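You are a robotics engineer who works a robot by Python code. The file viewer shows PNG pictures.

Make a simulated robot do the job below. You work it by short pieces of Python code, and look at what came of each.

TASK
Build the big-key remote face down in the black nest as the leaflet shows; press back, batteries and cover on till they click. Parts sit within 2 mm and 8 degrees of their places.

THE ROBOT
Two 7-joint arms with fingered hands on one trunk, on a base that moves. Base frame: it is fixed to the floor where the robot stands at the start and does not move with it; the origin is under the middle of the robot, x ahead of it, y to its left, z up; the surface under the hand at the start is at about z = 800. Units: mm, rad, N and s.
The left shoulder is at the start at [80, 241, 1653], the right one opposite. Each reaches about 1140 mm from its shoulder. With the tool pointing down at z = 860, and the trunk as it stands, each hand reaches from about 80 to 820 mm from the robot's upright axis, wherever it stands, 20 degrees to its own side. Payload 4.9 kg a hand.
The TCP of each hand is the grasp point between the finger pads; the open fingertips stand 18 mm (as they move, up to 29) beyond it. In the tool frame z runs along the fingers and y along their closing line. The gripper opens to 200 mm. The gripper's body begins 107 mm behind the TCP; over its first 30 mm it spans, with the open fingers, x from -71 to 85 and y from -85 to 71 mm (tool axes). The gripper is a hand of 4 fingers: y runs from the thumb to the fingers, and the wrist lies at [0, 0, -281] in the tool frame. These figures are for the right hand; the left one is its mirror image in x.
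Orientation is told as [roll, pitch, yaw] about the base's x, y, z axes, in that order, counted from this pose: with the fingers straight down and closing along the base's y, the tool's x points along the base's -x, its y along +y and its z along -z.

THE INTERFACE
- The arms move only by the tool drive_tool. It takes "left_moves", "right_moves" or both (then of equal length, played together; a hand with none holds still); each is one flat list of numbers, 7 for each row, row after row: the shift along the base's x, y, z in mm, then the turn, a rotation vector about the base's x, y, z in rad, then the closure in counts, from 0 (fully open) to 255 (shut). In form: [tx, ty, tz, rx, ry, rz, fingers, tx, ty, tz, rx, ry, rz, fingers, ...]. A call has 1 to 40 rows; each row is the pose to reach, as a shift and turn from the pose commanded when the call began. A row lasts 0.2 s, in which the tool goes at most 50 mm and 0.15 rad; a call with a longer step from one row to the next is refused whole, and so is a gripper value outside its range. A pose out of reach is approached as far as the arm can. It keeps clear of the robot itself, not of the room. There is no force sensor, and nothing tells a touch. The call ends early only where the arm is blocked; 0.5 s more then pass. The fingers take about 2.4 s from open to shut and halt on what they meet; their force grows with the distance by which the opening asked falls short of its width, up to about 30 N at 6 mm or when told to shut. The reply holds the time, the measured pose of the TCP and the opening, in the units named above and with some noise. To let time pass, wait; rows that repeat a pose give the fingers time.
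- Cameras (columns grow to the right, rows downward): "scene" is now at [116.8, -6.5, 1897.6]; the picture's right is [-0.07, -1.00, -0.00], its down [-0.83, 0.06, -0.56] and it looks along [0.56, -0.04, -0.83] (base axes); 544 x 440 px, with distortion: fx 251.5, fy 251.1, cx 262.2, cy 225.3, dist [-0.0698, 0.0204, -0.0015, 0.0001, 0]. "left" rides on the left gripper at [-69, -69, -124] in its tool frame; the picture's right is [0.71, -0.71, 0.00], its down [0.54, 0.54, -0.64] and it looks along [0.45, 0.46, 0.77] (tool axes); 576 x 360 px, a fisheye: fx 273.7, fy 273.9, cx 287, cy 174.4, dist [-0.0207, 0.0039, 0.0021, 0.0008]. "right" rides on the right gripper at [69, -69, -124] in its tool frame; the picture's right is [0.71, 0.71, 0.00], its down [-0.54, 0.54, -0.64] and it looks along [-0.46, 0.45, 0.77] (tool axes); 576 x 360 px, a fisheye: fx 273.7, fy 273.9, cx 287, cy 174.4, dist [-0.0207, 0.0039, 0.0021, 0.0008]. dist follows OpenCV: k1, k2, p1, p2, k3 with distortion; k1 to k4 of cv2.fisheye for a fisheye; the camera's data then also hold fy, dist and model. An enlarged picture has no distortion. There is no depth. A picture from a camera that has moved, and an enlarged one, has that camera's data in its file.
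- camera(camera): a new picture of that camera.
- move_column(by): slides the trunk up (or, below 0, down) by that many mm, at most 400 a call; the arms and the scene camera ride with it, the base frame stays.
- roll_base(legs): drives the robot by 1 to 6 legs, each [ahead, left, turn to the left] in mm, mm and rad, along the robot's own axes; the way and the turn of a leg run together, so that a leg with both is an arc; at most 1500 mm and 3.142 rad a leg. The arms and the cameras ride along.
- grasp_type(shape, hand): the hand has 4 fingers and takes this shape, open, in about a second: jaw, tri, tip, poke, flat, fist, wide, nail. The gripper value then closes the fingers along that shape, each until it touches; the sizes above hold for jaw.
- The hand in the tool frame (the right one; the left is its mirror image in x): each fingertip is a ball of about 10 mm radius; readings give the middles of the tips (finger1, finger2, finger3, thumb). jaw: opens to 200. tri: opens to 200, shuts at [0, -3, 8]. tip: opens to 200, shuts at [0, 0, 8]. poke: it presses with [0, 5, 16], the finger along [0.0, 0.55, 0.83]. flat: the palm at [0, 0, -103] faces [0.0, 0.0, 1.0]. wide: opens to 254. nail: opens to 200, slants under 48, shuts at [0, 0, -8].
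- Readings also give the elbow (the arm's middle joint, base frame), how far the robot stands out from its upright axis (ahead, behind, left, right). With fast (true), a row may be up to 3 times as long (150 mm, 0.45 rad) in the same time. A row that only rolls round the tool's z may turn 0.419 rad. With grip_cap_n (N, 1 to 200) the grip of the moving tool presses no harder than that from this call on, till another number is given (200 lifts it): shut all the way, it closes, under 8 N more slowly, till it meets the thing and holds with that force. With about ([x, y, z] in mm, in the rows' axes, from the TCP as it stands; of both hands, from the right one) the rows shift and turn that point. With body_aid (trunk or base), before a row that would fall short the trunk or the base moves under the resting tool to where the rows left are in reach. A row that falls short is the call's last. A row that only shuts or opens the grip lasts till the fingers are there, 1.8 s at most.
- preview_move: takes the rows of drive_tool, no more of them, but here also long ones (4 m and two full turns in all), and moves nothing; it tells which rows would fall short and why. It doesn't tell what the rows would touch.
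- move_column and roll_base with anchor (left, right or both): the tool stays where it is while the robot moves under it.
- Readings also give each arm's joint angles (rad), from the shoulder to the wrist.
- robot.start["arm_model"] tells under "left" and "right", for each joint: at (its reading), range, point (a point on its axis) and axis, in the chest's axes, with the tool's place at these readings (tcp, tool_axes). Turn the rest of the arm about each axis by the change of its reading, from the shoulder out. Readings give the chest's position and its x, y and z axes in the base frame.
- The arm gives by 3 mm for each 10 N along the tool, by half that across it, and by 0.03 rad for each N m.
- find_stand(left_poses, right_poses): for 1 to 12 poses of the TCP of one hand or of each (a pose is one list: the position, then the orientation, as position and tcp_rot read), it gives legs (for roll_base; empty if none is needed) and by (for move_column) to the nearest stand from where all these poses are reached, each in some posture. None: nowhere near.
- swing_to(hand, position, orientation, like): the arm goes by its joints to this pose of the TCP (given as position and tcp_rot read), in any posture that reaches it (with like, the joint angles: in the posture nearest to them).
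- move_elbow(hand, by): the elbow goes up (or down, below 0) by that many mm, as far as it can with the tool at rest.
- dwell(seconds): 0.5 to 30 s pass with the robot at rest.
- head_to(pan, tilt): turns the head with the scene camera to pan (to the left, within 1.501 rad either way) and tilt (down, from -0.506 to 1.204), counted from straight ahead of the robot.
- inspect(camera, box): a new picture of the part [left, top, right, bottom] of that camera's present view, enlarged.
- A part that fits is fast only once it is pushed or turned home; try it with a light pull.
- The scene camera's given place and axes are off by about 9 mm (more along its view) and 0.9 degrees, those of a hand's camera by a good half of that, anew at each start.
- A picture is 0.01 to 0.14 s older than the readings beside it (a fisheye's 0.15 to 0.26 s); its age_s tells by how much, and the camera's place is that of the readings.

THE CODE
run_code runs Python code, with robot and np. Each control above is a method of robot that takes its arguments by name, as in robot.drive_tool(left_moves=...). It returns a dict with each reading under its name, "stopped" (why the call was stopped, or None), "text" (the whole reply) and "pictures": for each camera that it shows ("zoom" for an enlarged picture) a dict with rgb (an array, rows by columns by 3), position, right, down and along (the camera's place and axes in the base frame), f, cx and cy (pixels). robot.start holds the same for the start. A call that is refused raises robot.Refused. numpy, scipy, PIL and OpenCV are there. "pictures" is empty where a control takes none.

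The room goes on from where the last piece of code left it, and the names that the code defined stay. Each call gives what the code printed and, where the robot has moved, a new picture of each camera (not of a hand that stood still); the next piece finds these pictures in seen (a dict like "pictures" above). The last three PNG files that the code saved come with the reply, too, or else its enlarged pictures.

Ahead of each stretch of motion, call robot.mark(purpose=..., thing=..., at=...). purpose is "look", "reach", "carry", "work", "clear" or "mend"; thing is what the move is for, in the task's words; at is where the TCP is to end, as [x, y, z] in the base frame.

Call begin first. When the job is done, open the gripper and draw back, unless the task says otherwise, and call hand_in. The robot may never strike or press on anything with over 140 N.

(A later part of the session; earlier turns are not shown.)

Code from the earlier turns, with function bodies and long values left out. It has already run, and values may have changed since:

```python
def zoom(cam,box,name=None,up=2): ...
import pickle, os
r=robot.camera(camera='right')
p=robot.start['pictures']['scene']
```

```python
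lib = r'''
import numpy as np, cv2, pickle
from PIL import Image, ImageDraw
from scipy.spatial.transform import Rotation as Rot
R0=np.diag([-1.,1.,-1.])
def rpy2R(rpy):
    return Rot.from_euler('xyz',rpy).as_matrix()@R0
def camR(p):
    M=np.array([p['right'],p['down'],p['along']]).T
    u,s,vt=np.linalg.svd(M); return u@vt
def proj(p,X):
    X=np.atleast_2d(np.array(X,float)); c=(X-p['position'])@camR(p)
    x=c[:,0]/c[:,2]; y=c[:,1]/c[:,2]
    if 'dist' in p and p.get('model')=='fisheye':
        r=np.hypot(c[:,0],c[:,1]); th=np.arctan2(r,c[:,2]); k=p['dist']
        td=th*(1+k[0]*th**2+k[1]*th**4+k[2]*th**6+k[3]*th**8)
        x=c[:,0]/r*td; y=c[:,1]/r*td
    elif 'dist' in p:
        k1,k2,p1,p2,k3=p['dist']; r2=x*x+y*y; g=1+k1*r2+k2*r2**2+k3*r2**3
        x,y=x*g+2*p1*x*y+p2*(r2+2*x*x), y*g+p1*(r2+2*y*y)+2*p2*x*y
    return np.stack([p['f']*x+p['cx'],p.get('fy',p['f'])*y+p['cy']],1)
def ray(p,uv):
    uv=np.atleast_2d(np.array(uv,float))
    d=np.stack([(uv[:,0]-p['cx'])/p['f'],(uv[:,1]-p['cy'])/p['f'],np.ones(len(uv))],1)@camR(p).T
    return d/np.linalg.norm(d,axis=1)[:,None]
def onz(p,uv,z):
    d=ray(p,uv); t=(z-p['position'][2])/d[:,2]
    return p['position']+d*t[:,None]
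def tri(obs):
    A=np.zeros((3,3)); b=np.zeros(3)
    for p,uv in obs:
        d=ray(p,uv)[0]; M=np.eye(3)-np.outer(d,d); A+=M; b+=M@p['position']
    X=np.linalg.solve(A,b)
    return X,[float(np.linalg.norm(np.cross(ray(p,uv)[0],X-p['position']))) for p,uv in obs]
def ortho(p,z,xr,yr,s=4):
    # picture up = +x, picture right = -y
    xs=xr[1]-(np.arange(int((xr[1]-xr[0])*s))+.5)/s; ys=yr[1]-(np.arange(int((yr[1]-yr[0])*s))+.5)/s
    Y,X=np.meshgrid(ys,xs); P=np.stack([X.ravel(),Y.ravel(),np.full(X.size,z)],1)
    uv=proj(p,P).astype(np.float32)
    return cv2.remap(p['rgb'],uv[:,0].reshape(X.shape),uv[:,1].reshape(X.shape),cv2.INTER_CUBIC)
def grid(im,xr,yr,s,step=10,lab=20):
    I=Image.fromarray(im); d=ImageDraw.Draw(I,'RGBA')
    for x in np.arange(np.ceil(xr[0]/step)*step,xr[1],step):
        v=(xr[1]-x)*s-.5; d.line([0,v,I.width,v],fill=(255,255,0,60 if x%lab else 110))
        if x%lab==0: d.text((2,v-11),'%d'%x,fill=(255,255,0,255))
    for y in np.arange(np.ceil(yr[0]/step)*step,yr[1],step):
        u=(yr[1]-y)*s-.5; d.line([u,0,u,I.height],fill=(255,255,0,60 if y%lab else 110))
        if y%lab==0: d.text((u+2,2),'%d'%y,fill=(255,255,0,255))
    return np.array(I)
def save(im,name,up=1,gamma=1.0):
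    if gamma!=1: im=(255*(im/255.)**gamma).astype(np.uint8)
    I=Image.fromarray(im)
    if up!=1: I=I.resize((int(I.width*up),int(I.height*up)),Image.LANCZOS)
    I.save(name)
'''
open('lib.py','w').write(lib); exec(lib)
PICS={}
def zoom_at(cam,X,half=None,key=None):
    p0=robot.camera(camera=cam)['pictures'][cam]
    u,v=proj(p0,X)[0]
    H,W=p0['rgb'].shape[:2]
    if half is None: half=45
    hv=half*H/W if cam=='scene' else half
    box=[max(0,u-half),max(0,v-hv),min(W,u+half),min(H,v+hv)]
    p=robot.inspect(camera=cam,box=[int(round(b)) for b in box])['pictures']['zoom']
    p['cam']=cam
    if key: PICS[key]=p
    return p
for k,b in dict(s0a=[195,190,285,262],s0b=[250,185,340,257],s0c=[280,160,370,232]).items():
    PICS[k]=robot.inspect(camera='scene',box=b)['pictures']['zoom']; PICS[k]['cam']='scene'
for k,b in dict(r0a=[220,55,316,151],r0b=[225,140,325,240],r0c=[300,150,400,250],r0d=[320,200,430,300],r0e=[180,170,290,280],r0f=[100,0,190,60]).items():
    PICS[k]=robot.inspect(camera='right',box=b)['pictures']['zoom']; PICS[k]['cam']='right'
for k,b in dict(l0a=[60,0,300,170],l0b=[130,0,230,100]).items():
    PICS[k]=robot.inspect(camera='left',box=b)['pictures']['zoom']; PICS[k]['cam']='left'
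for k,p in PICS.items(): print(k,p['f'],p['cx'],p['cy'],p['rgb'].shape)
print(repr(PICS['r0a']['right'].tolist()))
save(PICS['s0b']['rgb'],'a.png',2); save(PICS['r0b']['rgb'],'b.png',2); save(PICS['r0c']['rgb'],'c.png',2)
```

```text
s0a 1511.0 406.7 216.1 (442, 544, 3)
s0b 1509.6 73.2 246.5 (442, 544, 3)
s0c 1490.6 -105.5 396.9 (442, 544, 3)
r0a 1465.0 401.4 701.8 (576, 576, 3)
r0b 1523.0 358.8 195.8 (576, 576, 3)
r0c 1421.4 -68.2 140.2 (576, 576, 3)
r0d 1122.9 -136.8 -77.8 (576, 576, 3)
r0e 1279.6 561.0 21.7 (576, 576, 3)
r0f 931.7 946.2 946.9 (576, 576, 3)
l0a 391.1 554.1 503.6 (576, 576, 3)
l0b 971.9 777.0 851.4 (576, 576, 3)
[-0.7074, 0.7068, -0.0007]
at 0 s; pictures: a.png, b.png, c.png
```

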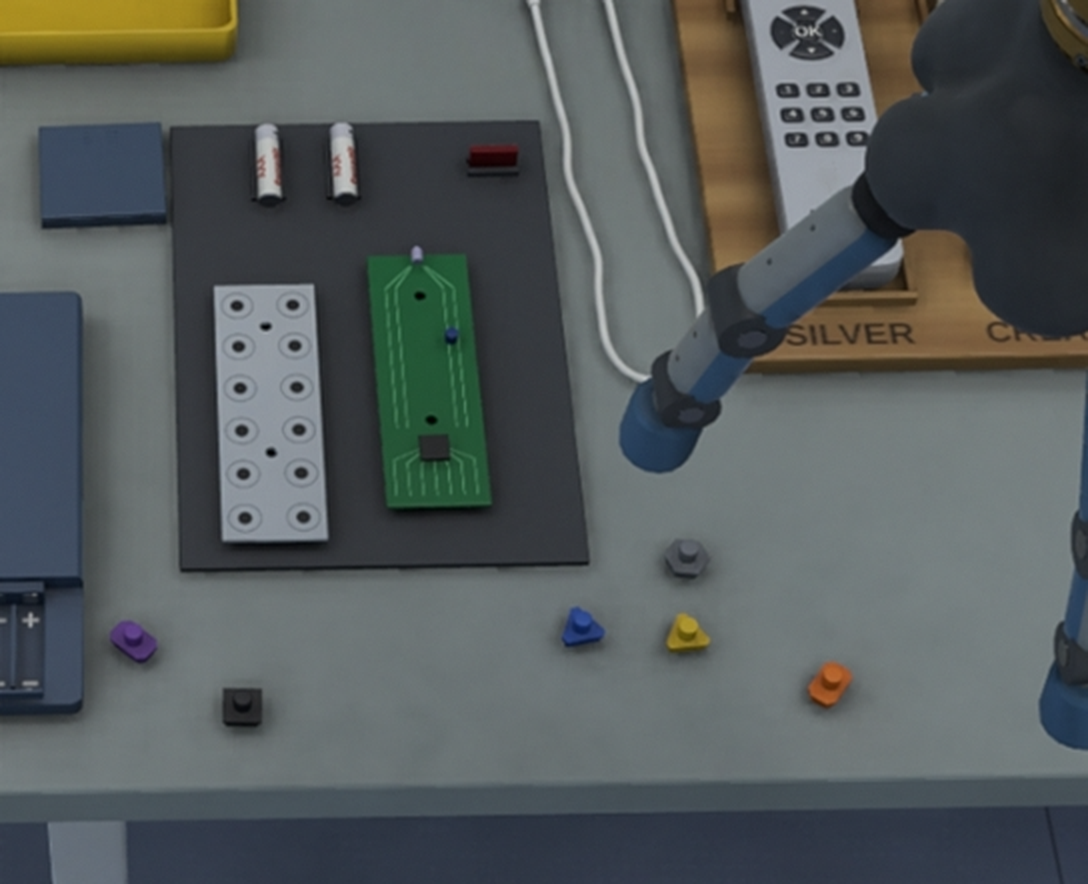

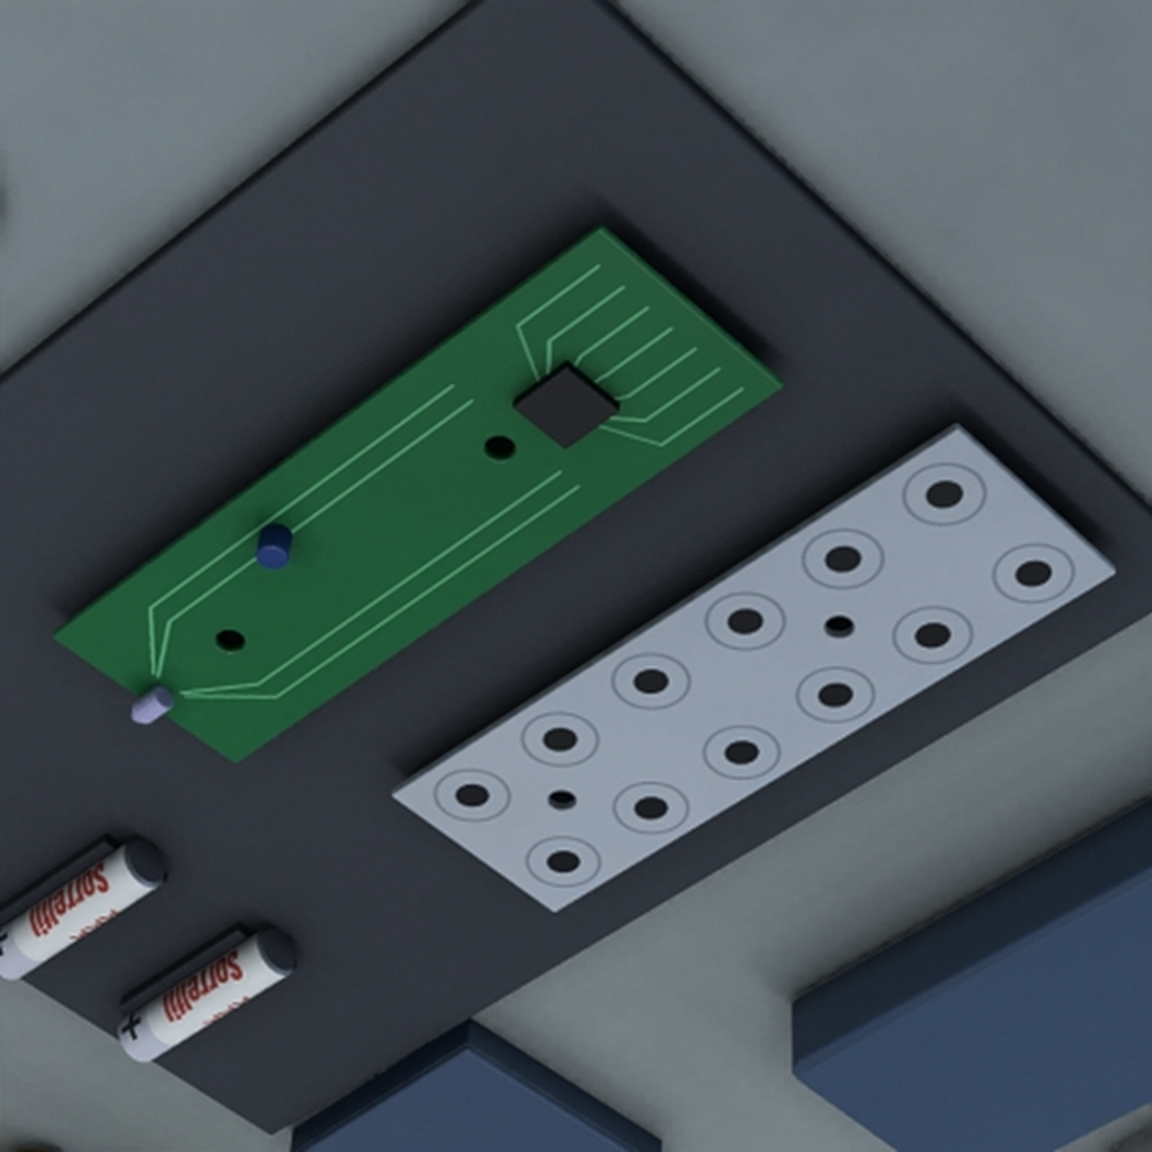

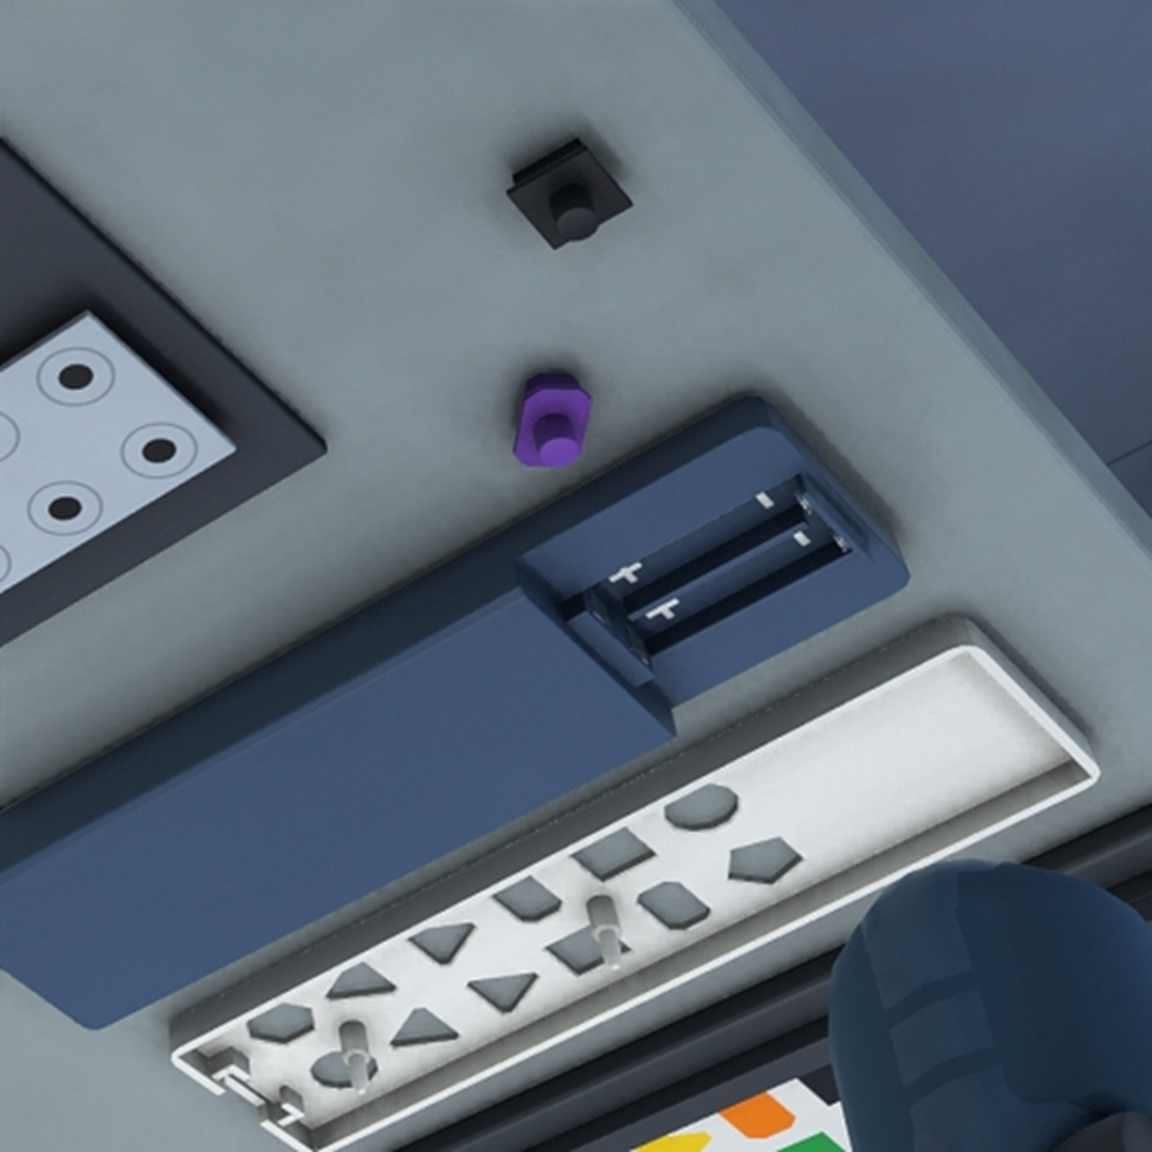

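```python
def h(u,v): return ((u+.5)/2-.5,(v+.5)/2-.5)
S=PICS['s0b']; B=PICS['r0b']; C=PICS['r0c']
for n,a,b in [('mat head L',(237,305),(563,861)),('mat head R',(292,304),(472,795)),('mat tail L',(245,518),(1033,573)),('mat tail R',(303,517),(944,493)),('pcb h1',(420,296),(230,640)),('pcb h2',(431,420),(500,447)),('tray c',(171,128),(272,1134))]:
    print(n,tri([(S,h(*a)),(B,h(*b))]))
for n,a,b in [('tray tail L',(181,570),(326,447)),('black top',(242,701),(577,220)),('purple top',(132,634),(557,446))]:
    print(n,tri([(S,h(*a)),(C,h(*b))]))
xr=(620,1000); yr=(-120,240)
save(grid(ortho(PICS['s0a'],800,xr,yr,3),xr,yr,3,20,20),'a.png')
yr=(-340,40)
save(grid(ortho(PICS['s0b'],800,xr,yr,3),xr,yr,3,20,20),'b.png')
xr=(600,1100); yr=(-500,400)
save(grid(ortho(robot.start['pictures']['right'],800,xr,yr,1.3),xr,yr,1.3,50,50),'c.png')
```

```text
mat head L (array([ 926.58, -105.66,  837.42]), [0.6420053476015601, 0.642005347601826])
mat head R (array([ 924.73, -129.87,  838.07]), [0.7410041922236562, 0.7410041922239241])
mat tail L (array([816.5 , -99.07, 835.97]), [0.8030622499914148, 0.8030622499911778])
mat tail R (array([ 814.73, -123.47,  836.51]), [0.6992913545430962, 0.699291354543144])
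pcb h1 (array([ 923.49, -186.47,  839.99]), [0.797809970992534, 0.7978099709928653])
pcb h2 (array([ 857.99, -183.19,  839.21]), [0.0785816754464251, 0.07858167544641324])
tray c (array([1036.94,  -84.88,  830.24]), [0.9883679747955466, 0.9883679747952968])
tray tail L (array([798.96, -70.58, 826.54]), [1.1764279894992544, 1.1764279894989085])
black top (array([730.15, -89.43, 834.89]), [2.260052259168434, 2.2600522591685728])
purple top (array([765.01, -47.41, 833.83]), [1.5322751374325319, 1.532275137432574])
at 0 s; pictures: a.png, b.png, c.png
```

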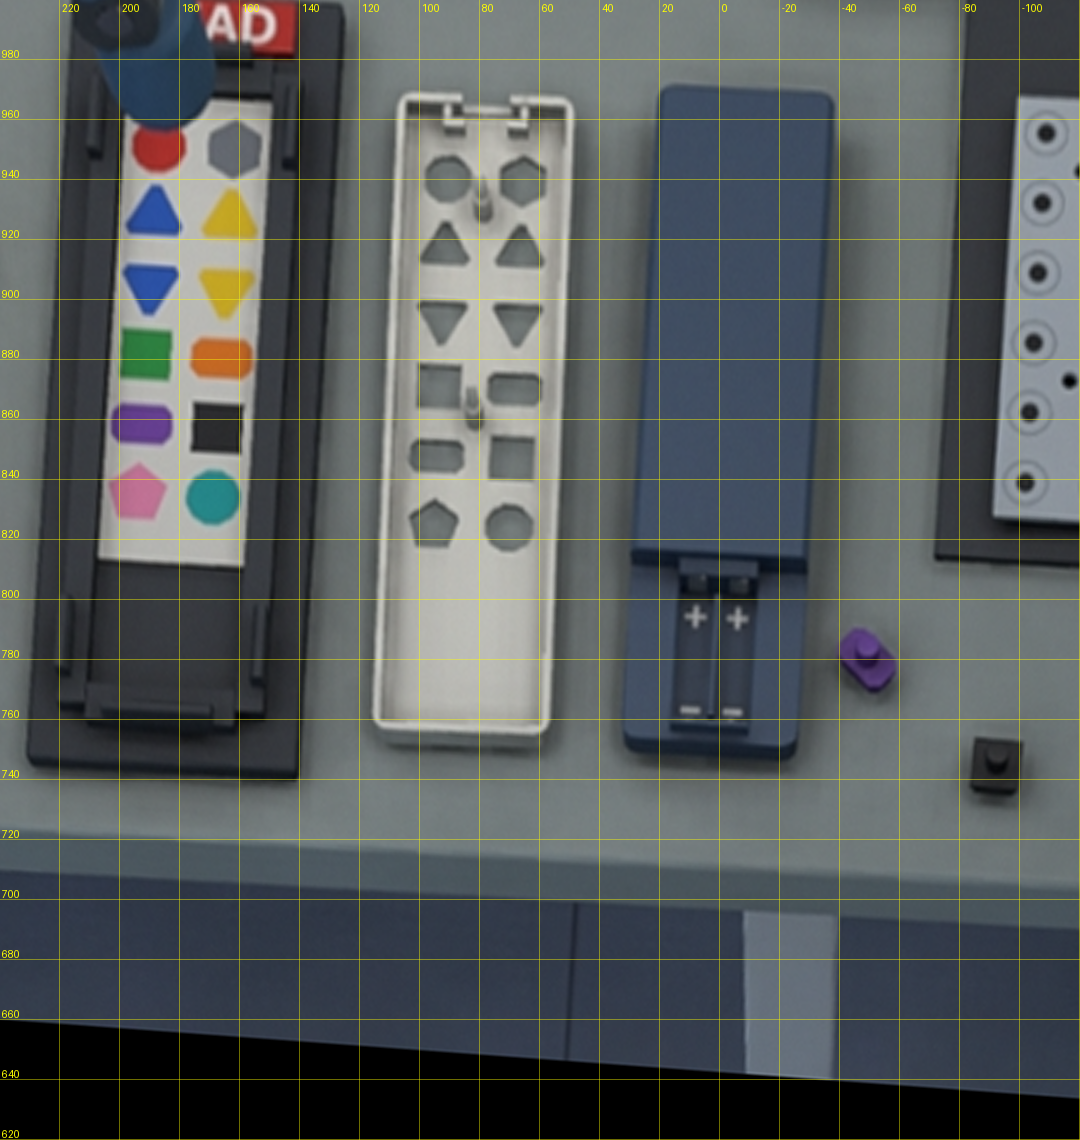

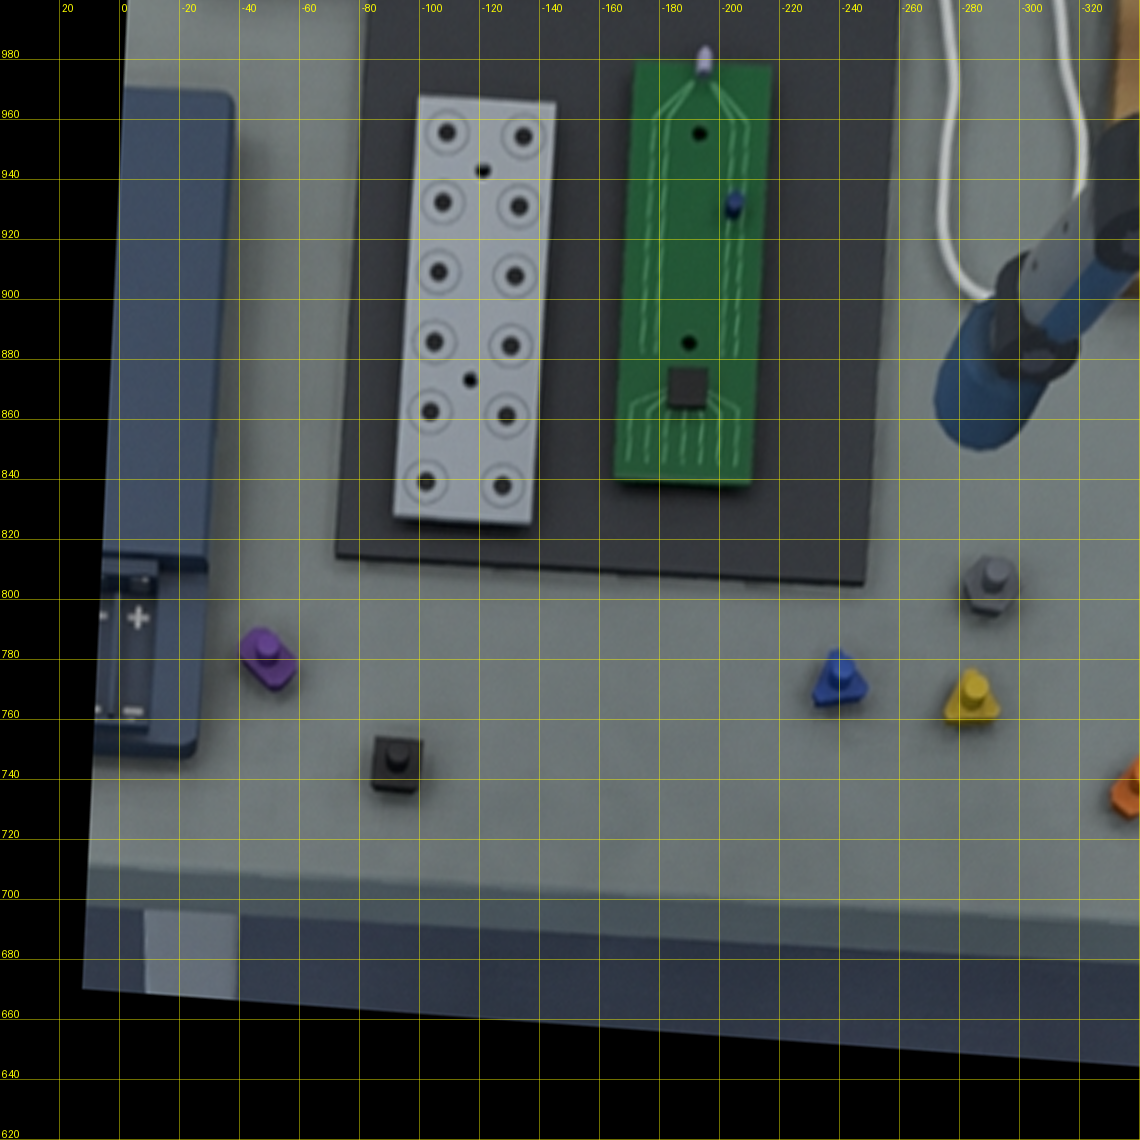

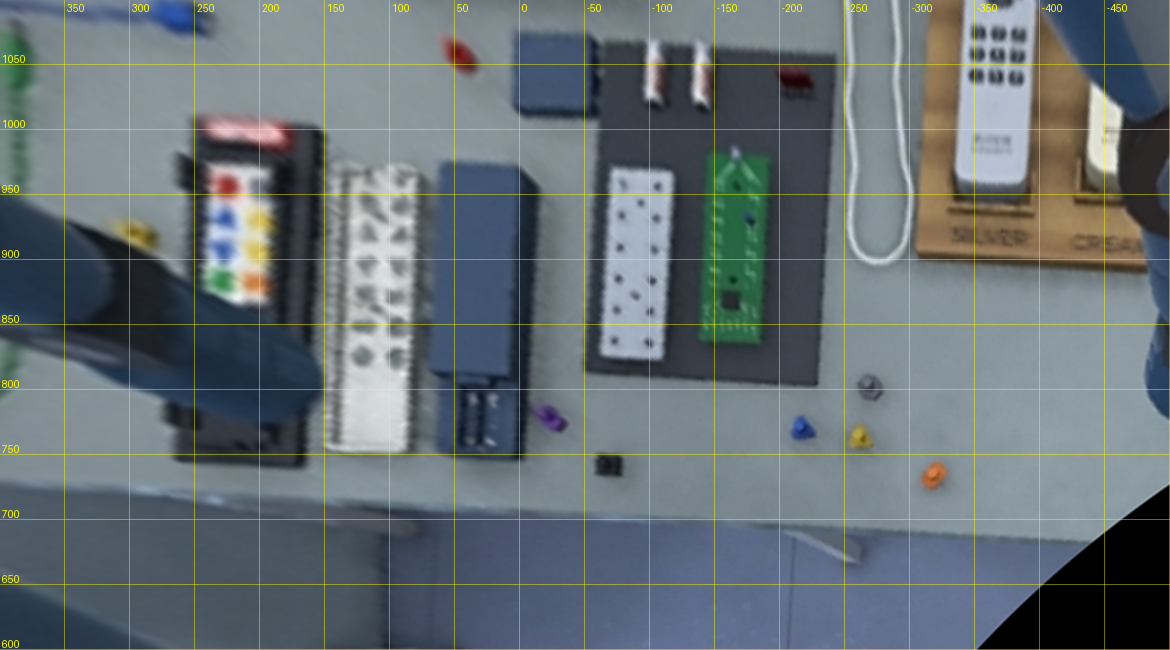

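```python
PICS['r0g']=robot.inspect(camera='right',box=[60,0,330,170])['pictures']['zoom']; PICS['r0g']['cam']='right'
PICS['r0h']=robot.inspect(camera='right',box=[270,180,470,340])['pictures']['zoom']; PICS['r0h']['cam']='right'
PICS['s0d']=robot.inspect(camera='scene',box=[130,160,240,255])['pictures']['zoom']; PICS['s0d']['cam']='scene'
PICS['s0e']=robot.inspect(camera='scene',box=[290,170,400,255])['pictures']['zoom']; PICS['s0e']['cam']='scene'
G=PICS['r0g'];H=PICS['r0h'];L=PICS['l0a'];D=PICS['s0d'];E=PICS['s0e']
print('pink',onz(G,h(535,226),828),'green',onz(G,h(478,415),822))
print('teal',tri([(L,h(708,716)),(H,h(712,547))]))
print('yellowL',tri([(L,h(732,251)),(H,h(461,490))]),tri([(L,h(732,251)),(D,h(710,548))]),tri([(H,h(461,490)),(D,h(710,548))]))
print('leaflet foot',tri([(L,h(637,833)),(H,h(774,586))]),tri([(L,h(637,833)),(D,h(177,713))]))
print('shelf foot',tri([(H,h(183,593)),(D,h(749,257))]))
print('blue far',onz(E,h(246,58),828))
for k in ['left','right']:
    p=robot.start['pictures'][k]; R=rpy2R(robot.start[k+'_tcp_rot']); print(k,R.T@(p['position']-robot.start[k+'_position']), (R.T@camR(p)).T.round(4).tolist())
AM=robot.start['arm_model']
def fk(hand,q):
    m=AM[hand]; R=np.eye(3); t=np.zeros(3); pts=[]
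    for i in range(7):
        a=np.array(m['axis'][i]); a=a/np.linalg.norm(a); p=np.array(m['point'][i]); pts.append(R@p+t)
        Ri=Rot.from_rotvec(a*(q[i]-m['at'][i])).as_matrix()
        t=t+R@(p-Ri@p); R=R@Ri
    return R@np.array(m['tcp'])+t, R@np.array(m['tool_axes']).T, pts
P=[[950,190,830],[760,190,830],[1150,-390,830],[740,-520,830],[860,190,950],[1020,-200,830]]
print(robot.find_stand(right_poses=[p+[0,0,0] for p in P],left_poses=[[790,420,830,0,0,0],[1030,20,830,0,0,0],[860,0,830,0,0,0],[860,190,950,0,0,0]])['text'])
```

```text
pink [[ 702.63 -542.79  828.  ]] green [[ 778.51 -539.86  822.  ]]
teal (array([825.17, 442.25, 828.52]), [5.273677142467868, 5.273677142467681])
yellowL (array([907.51, 262.82, 826.09]), [3.4523478859942003, 3.452347885993878]) (array([917.63, 262.28, 804.17]), [3.8583031520187387, 3.8583031520186832]) (array([898.06, 251.66, 832.13]), [0.7587551095477125, 0.7587551095477325])
leaflet foot (array([822.95, 545.27, 821.14]), [5.4094961441742235, 5.409496144173946]) (array([827.91, 552.32, 804.8 ]), [3.811890380479013, 3.811890380478994])
shelf foot (array([1127.02,  242.31,  825.75]), [0.06625966570810958, 0.06625966570795562])
blue far [[1193.17 -404.98  828.  ]]
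left [ -68.28  -69.57 -124.74] [[0.7085, -0.7057, 0.0006], [0.5414, 0.543, -0.6419], [0.4527, 0.4551, 0.7668]]
right [  67.42  -68.2  -122.13] [[0.7074, 0.7068, 0.0014], [-0.5401, 0.5419, -0.6439], [-0.4559, 0.4547, 0.7651]]
legs: [[450.0, 150.0, 0.0]]
by: -300.0
at 0 s; pictures: scene, 030_zoom.png, 031_zoom.png, 032_zoom.png
```

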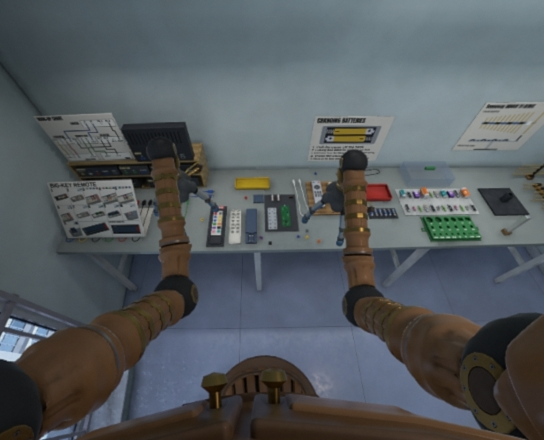

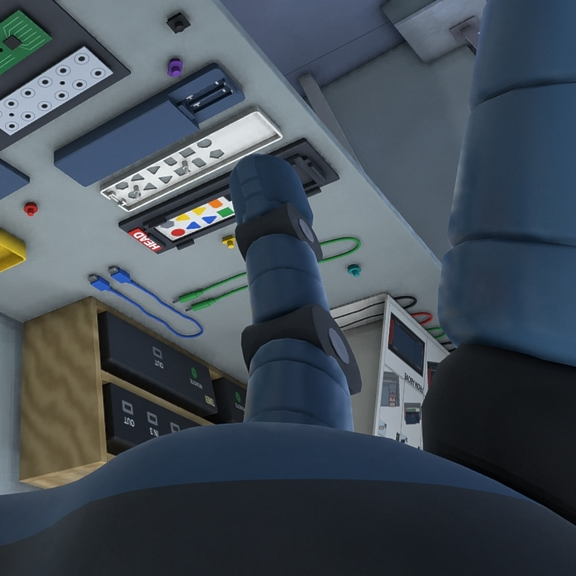

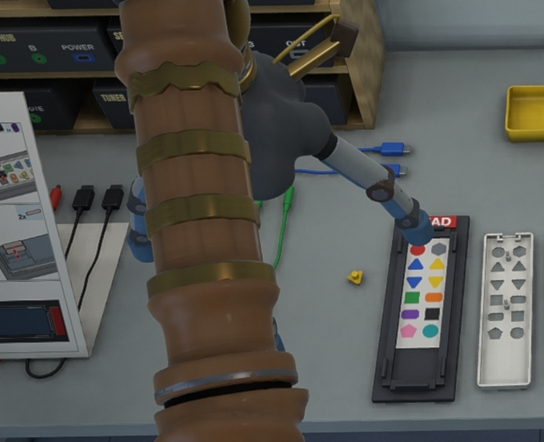

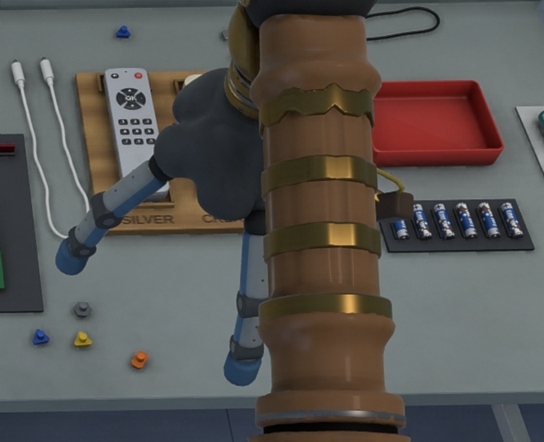

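```python
a=zoom('scene',[205,240,335,400],'a.png')
print('wall foot',onz(E,[h(246,14),h(100,17),h(900,4)],820))
print('leg foot',onz(a,[h(480,290)],0))
b=zoom('scene',[270,140,360,212],'b.png'); PICS['s0f']=b; b['cam']='scene'
c=zoom('right',[100,150,300,350],'c.png'); PICS['r0i']=c; c['cam']='right'
for hand in ['left','right']:
    t,R,pts=fk(hand,AM[hand]['at']); print(hand,[np.round(np.linalg.norm(pts[i]-pts[j])) for i,j in [(1,3),(3,5),(5,6)]], np.linalg.norm(t-pts[5]))
```

```text
wall foot [[1240.05 -415.48  820.  ]
 [1244.15 -322.57  820.  ]
 [1218.55 -832.82  820.  ]]
leg foot [[753.47 -21.96   0.  ]]
left [np.float64(449.0), np.float64(415.0), np.float64(70.0)] 280.7086389835553
right [np.float64(449.0), np.float64(415.0), np.float64(70.0)] 280.70944052525203
at 0 s; pictures: a.png, b.png, c.png
```

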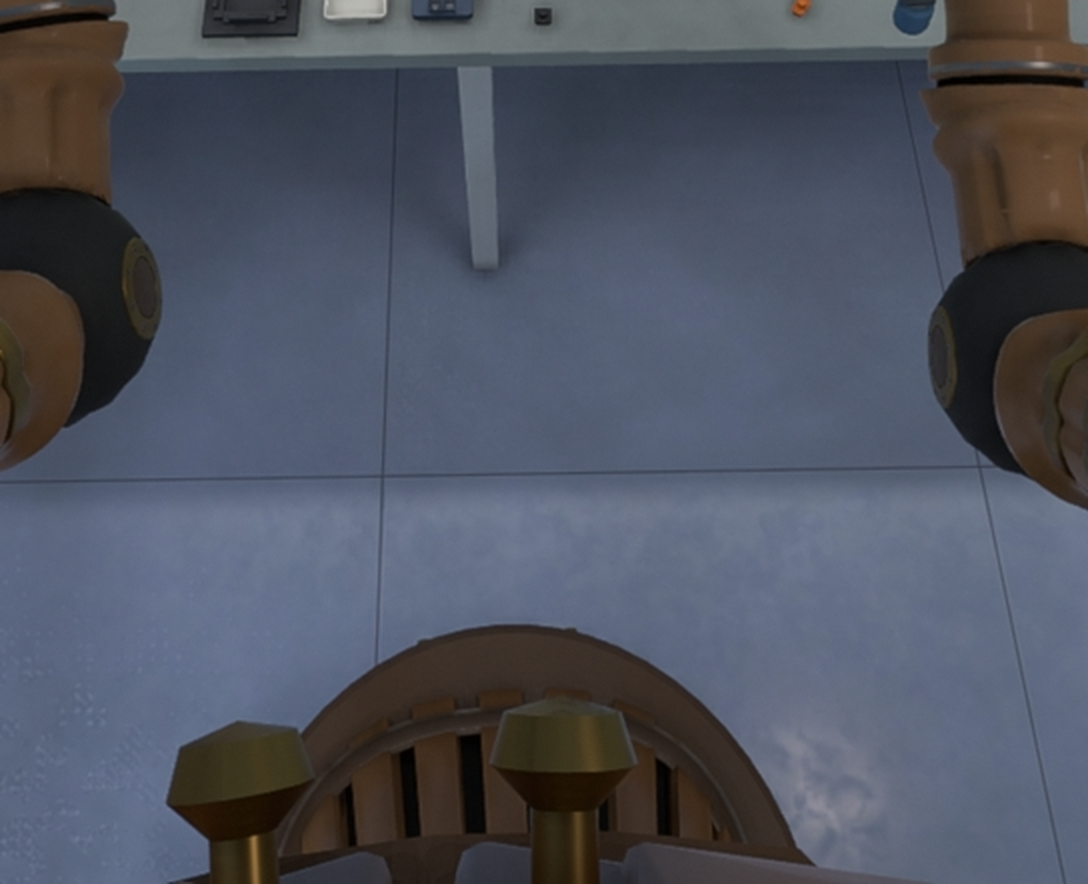

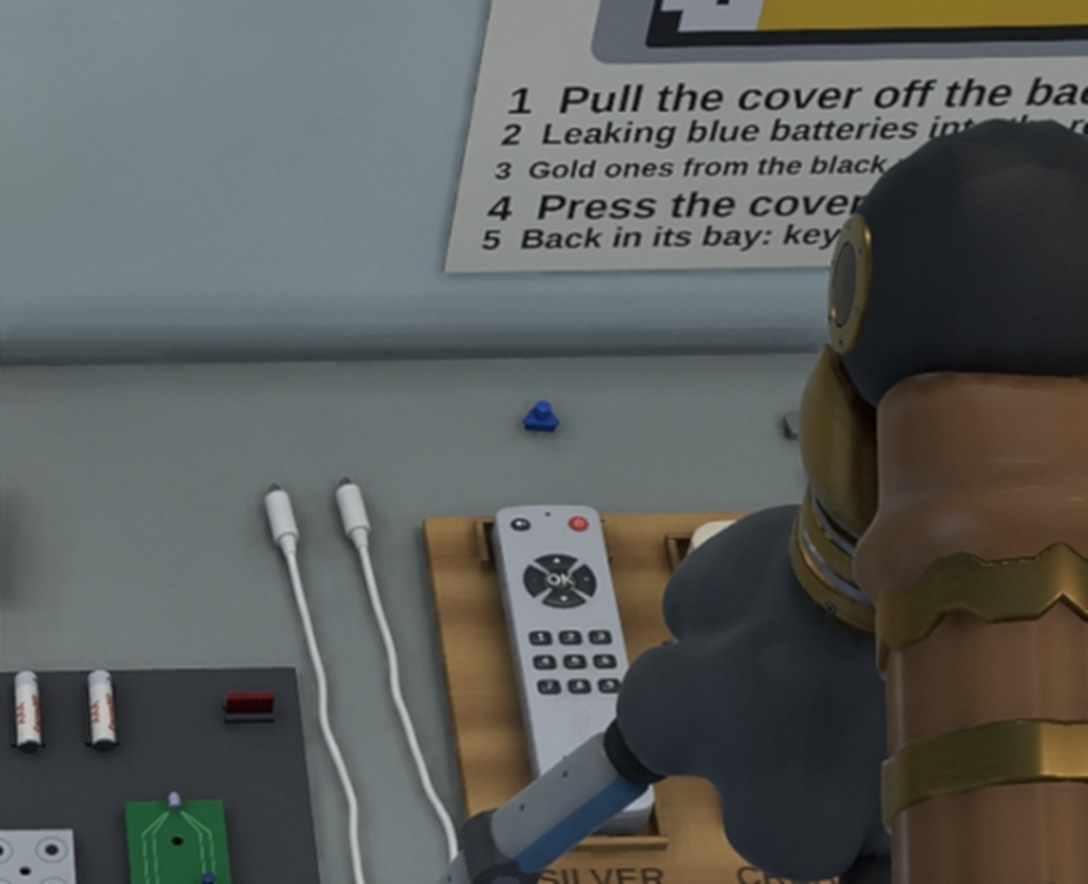

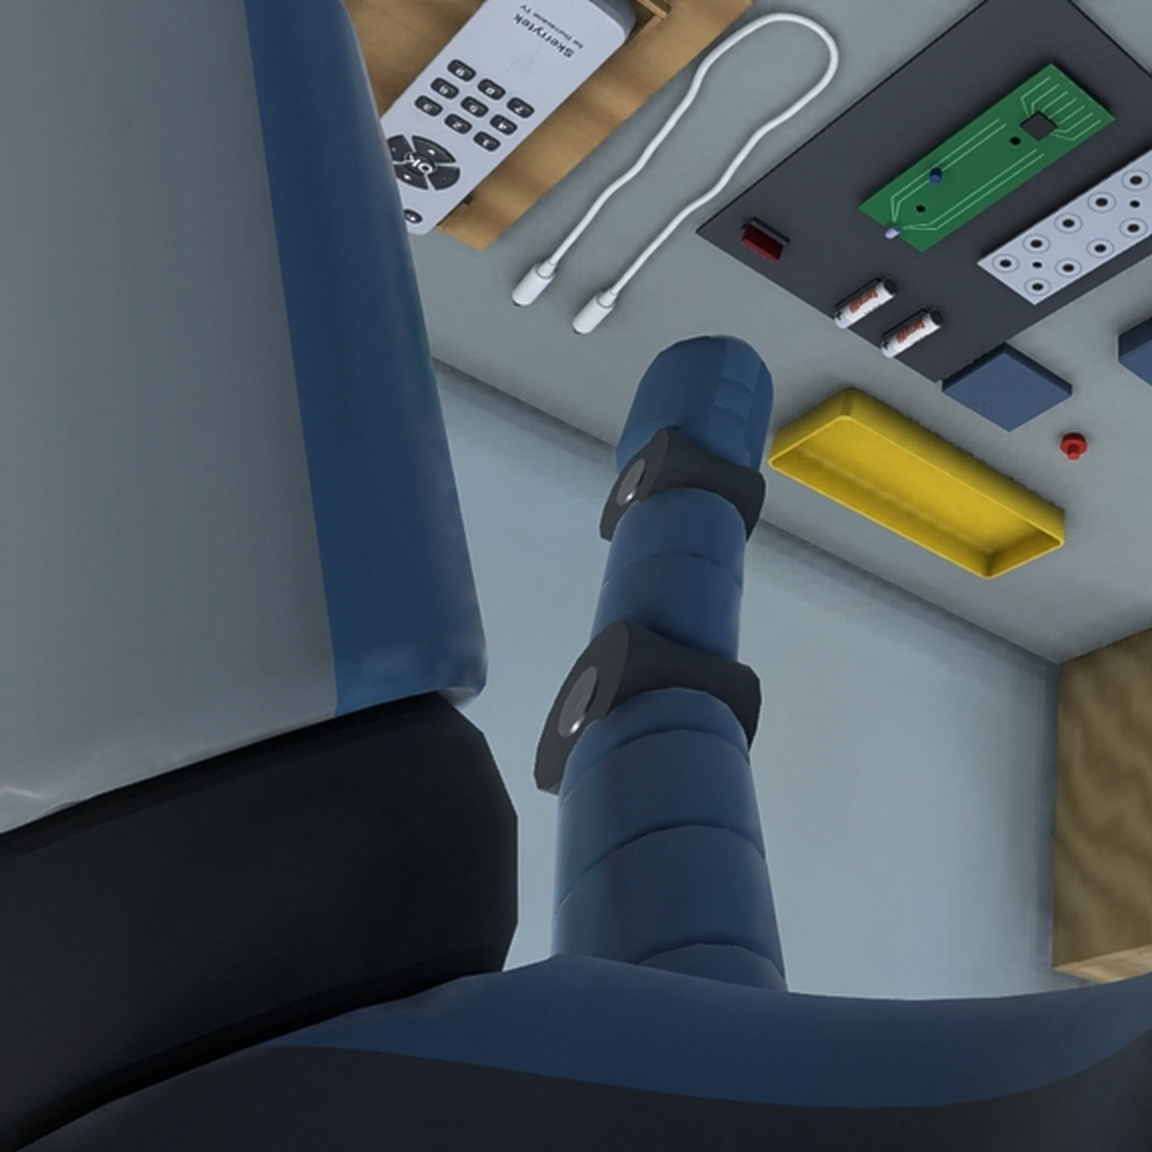

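```python
import time, copy
ST=dict(robot.start)
LOG=[]
def keep(r):
    global ST
    ST={k:v for k,v in r.items() if k!='pictures'}; LOG.append(ST); return r
def grab(cam,box,key):
    p=robot.inspect(camera=cam,box=[int(round(b)) for b in box])['pictures']['zoom']; p['cam']=cam
    if cam!='scene':
        p['tcp']=np.array(ST[cam+'_position']); p['rot']=np.array(ST[cam+'_tcp_rot']); p['tips']=np.array(ST[cam+'_fingertips']); p['shape']=ST[cam+'_shape']
    PICS[key]=p; return p
for cam in ['left','right']:
    for i,b in enumerate([[50,5,170,125],[420,5,540,125],[145,215,245,315],[340,215,440,315]]):
        grab(cam,b,cam[0]+'jaw%d'%i)
grab('left',[150,0,250,60],'l0c'); grab('left',[200,0,290,40],'l0d')
robot.mark(purpose='reach',thing='bench with the remote parts',at=[715,247,965])
r=keep(robot.roll_base(legs=[[380,20,0]],anchor='both')); print(r['text'])
```

```text
clock: 2.0
left_position: [712.7, 247.2, 1136.4]
left_tcp_rot: [0.0, 0.002, 0.001]
left_gripper_width: 199.9
left_shape: jaw
left_fingertips: [[-109.7, -0.2, 8.2], [-0.3, 110.4, 8.4], [110.0, -0.1, 7.6], [-0.4, -109.8, 8.6]]
left_joint angles: [-0.609, 0.501, 0.834, 1.703, -0.407, -2.019, 1.225]
left_elbow: [336.4, 133.7, 1276.6]
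right_position: [670.6, -318.4, 1087.1]
right_tcp_rot: [0.0, 0.001, 0.0]
right_gripper_width: 199.8
right_shape: jaw
right_fingertips: [[109.3, 0.0, 8.9], [0.2, 109.7, 8.0], [-109.2, -0.6, 8.1], [-0.2, -109.4, 8.3]]
right_joint angles: [0.199, 0.267, -0.065, 1.745, 0.019, -2.009, -1.698]
right_elbow: [280.7, -270.1, 1232.4]
trunk travel left (down, up): [-670.0, 170.0]
robot x, y, heading: [41.9, 2.7, -0.0]
stands out: [790.0, 300.0, 365.0, 442.0]
chest position: [49.8, 1.4, 1652.2]
chest axes: [[1.0, 0.0001, -0.0037], [-0.0001, 1.0, 0.0005], [0.0037, -0.0005, 1.0]]
head pan, tilt: [-0.073, 0.972]
cut short: leg 1
at 2 s; pictures: scene, 045_zoom.png, 046_zoom.png, 047_zoom.png
```

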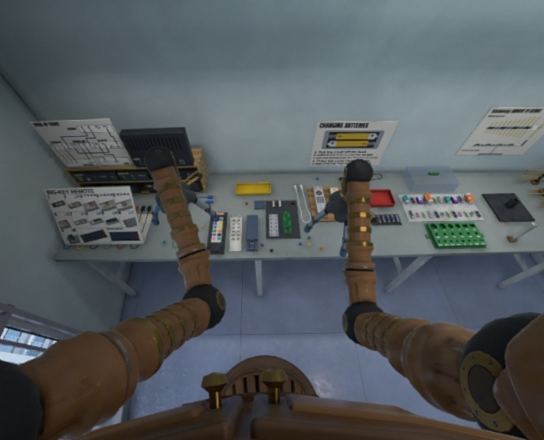

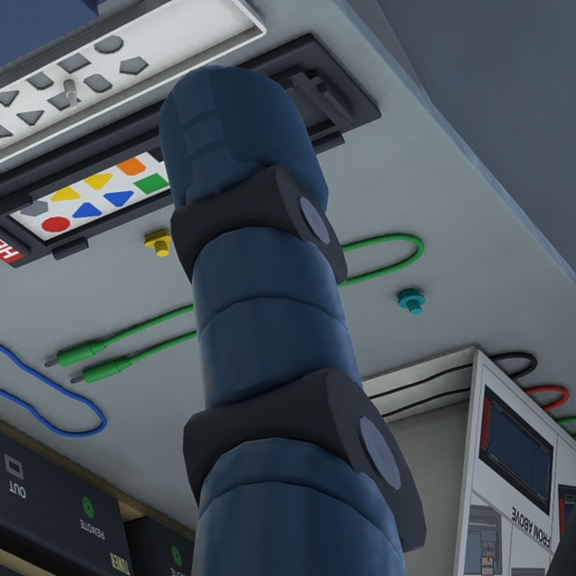

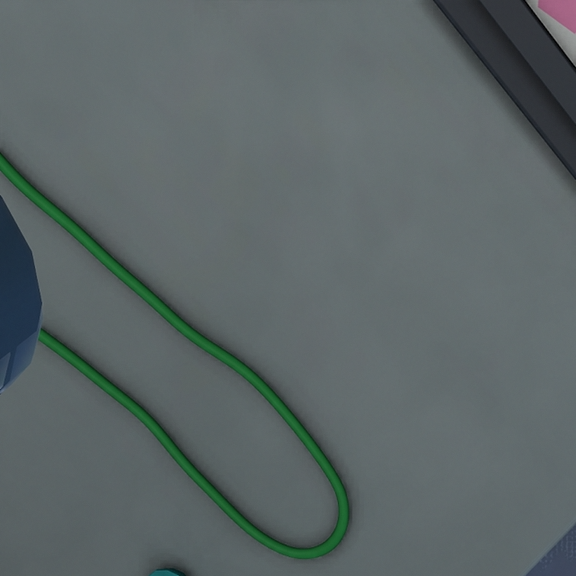

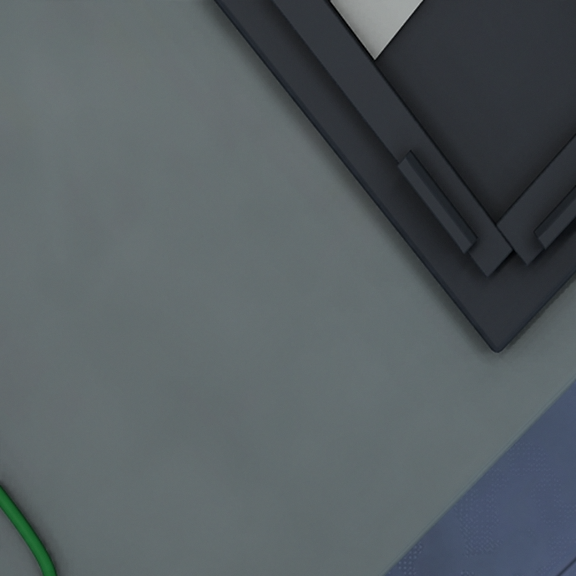

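```python
lib2 = r'''
def pose(hand): return np.array(ST[hand+'_position']), rpy2R(ST[hand+'_tcp_rot'])
def Ryaw(deg,roll=0,pitch=0): return rpy2R([np.radians(roll),np.radians(pitch),np.radians(deg)])
def cnt(w): return float(np.clip(255*(1-w/200.),0,255))
CMD={}   # commanded pose per hand: pos, R, grip
def sync(hand,g=None):
    p,R=pose(hand); CMD[hand]=[p,R,CMD[hand][2] if g is None else g]
def plan(hand,wps,vmax=45,wmax=0.13,acc=14,blend=25,vend=None,n=None):
    """wps: list of (pos, R or None or ('turn',deg), grip or None); rounded corners, eased ends."""
    p0,Rc,g0=CMD[hand]
    P=[p0.copy()]; Rs=[Rc]; G=[g0]; RV=[]
    for w in wps:
        P.append(np.array(w[0],float)); Rw=w[1] if len(w)>1 else None
        if Rw is None: rv=np.zeros(3)
        elif isinstance(Rw,tuple): rv=np.array([0,0,np.radians(Rw[1])])
        else: rv=Rot.from_matrix(Rw@Rs[-1].T).as_rotvec()
        RV.append(rv); Rs.append(Rot.from_rotvec(rv).as_matrix()@Rs[-1])
        G.append(G[-1] if len(w)<3 or w[2] is None else w[2])
    L=[max(np.linalg.norm(P[i+1]-P[i]),np.linalg.norm(RV[i])*vmax/wmax,1e-3) for i in range(len(RV))]
    S=np.r_[0,np.cumsum(L)]
    def lin(s):
        s=min(max(s,0),S[-1]); i=min(np.searchsorted(S,s,side='right')-1,len(L)-1); t=(s-S[i])/L[i]
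        return P[i]+t*(P[i+1]-P[i]), Rot.from_rotvec(RV[i]*t).as_matrix()@Rs[i], G[i]+t*(G[i+1]-G[i])
    def at(s):
        p,R,g=lin(s)
        for i in range(1,len(L)):
            b=min(blend,L[i-1]*.5,L[i]*.5)
            if abs(s-S[i])<b:
                t=(s-S[i]+b)/(2*b); a=lin(S[i]-b)[0]; c=lin(S[i]+b)[0]
                p=(1-t)**2*a+2*t*(1-t)*P[i]+t*t*c
        return p,R,g
    tot=S[-1]; dec=vend or acc
    ss=np.linspace(0,tot,600); v=np.minimum(vmax,np.minimum(np.sqrt(2*acc*(ss+acc*.12)),np.sqrt(2*dec*(tot-ss+dec*.12))))
    T=np.r_[0,np.cumsum(np.diff(ss)/(.5*(v[1:]+v[:-1])))]
    if n is None: n=max(1,int(np.ceil(T[-1])))
    return [at(np.interp(T[-1]*(k+1)/n,T,ss)) for k in range(n)]
def rows_of(hand,poses):
    p0,Rc,_=CMD[hand]; out=[]
    for p,R,g in poses: out+= list(p-p0)+list(Rot.from_matrix(R@Rc.T).as_rotvec())+[g]
    return [round(float(x),5) for x in out]
def play(d,preview=False,quiet=False,**kw):
    n=max(len(v) for v in d.values()); d={k:list(v)+[v[-1]]*(n-len(v)) for k,v in d.items()}
    if preview:
        return robot.preview_move(**{k+'_moves':rows_of(k,v[:40]) for k,v in d.items()})['text']
    for i in range(0,n,40):
        r=keep(robot.drive_tool(**{k+'_moves':rows_of(k,v[i:i+40]) for k,v in d.items()},**kw))
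        for k,v in d.items(): CMD[k]=list(v[i:i+40][-1])
        extra=[l for l in r['text'].split('\n') if not l.startswith(('clock','left_','right_','trunk travel','robot x','stands out','chest','head pan'))]
        if r['stopped'] or extra: print('STOP:',r['stopped'],extra)
        if r['stopped']: break
    if not quiet:
        for k in d: show(k)
    return r
def show(k):
    p,R=pose(k)
    print(k,'t',ST['clock'],'pos',p,'err',p-CMD[k][0],'rpy',np.degrees(ST[k+'_tcp_rot']),'rerr',np.degrees(Rot.from_matrix(R@CMD[k][1].T).as_rotvec()),'w',ST[k+'_gripper_width'],'q',ST[k+'_joint angles'],'chestz',ST['chest position'][2])
def go(hand,wps,preview=False,kw={},**k): return play({hand:plan(hand,wps,**k)},preview=preview,**kw)
def mount(hand):
    p=robot.camera(camera=hand)['pictures'][hand]; t,R=pose(hand)
    return R.T@(p['position']-t), np.degrees(Rot.from_matrix(R.T@camR(p)).as_rotvec())
'''
open('lib2.py','w').write(lib2); exec(lib2)
CMD['left']=[*pose('left'),0]; CMD['right']=[*pose('right'),0]
print(mount('left'),mount('right'))
pl=plan('left',[([470,150,1040],Ryaw(-3.4))]); pr=plan('right',[([400,-300,1040],Ryaw(0))],n=len(pl))
print(len(pl)); print(play({'left':pl,'right':pr},preview=True))
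```

```text
(array([ -69.78,  -70.17, -123.04]), array([-37.89,  15.66, -43.09])) (array([  68.12,  -68.5 , -124.53]), array([-37.93, -15.7 ,  43.22]))
9
every row is in reach
left fingertips at the last pose, as now bent (base frame): [[580.0, 144.0, 1032.0], [476.0, 260.0, 1032.0], [360.0, 157.0, 1032.0], [463.0, 41.0, 1032.0]]
right fingertips at the last pose, as now bent (base frame): [[291.0, -299.0, 1033.0], [400.0, -190.0, 1033.0], [509.0, -299.0, 1033.0], [400.0, -409.0, 1032.0]]
at 2 s; pictures: scene
```

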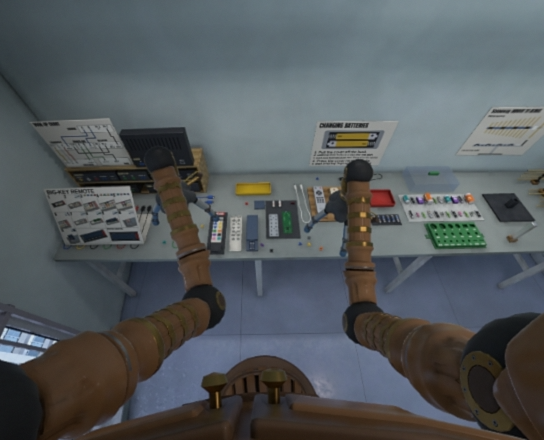

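```python
for k,b in dict(r1a=[220,55,316,151],r1b=[225,140,325,240],r1c=[300,150,400,250],r1d=[320,200,430,300]).items(): grab('right',b,k)
for k,b in dict(l1a=[60,0,300,170],l1b=[130,0,230,100]).items(): grab('left',b,k)
for k,b in dict(s1a=[195,195,285,267],s1b=[250,190,340,262]).items(): grab('scene',b,k)
robot.mark(purpose='reach',thing='bench with the remote parts',at=[470,150,1040])
r=play({'left':pl,'right':pr})
print(mount('left'),mount('right')); print(ST['stands out'])
```

```text
STOP: None ["left joints allow a turn about the tool's z of: [4.014, -2.967]", "right joints allow a turn about the tool's z of: [3.84, -2.967]"]
left t 6.9 pos [ 469.3  148.9 1039.6] err [-0.7 -1.1 -0.4] rpy [-0.06  0.   -3.67] rerr [-0.06  0.   -0.27] w 199.9 q [-1.862, 0.639, 2.096, 2.142, -0.55, -1.752, 1.065] chestz 1651.6
right t 6.9 pos [ 401.1 -299.9 1039.1] err [ 1.1  0.1 -0.9] rpy [0.11 0.06 0.  ] rerr [ 0.11  0.06 -0.  ] w 199.8 q [1.831, 0.841, -2.309, 2.279, 0.585, -1.623, -0.859] chestz 1651.6
(array([ -69.75,  -69.  , -123.23]), array([-38.02,  15.71, -43.19])) (array([  66.72,  -68.05, -123.27]), array([-37.8 , -15.6 ,  43.15]))
[547.0, 300.0, 342.0, 647.0]
at 7 s; pictures: scene, right, left, 059_zoom.png, 060_zoom.png, 061_zoom.png
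```

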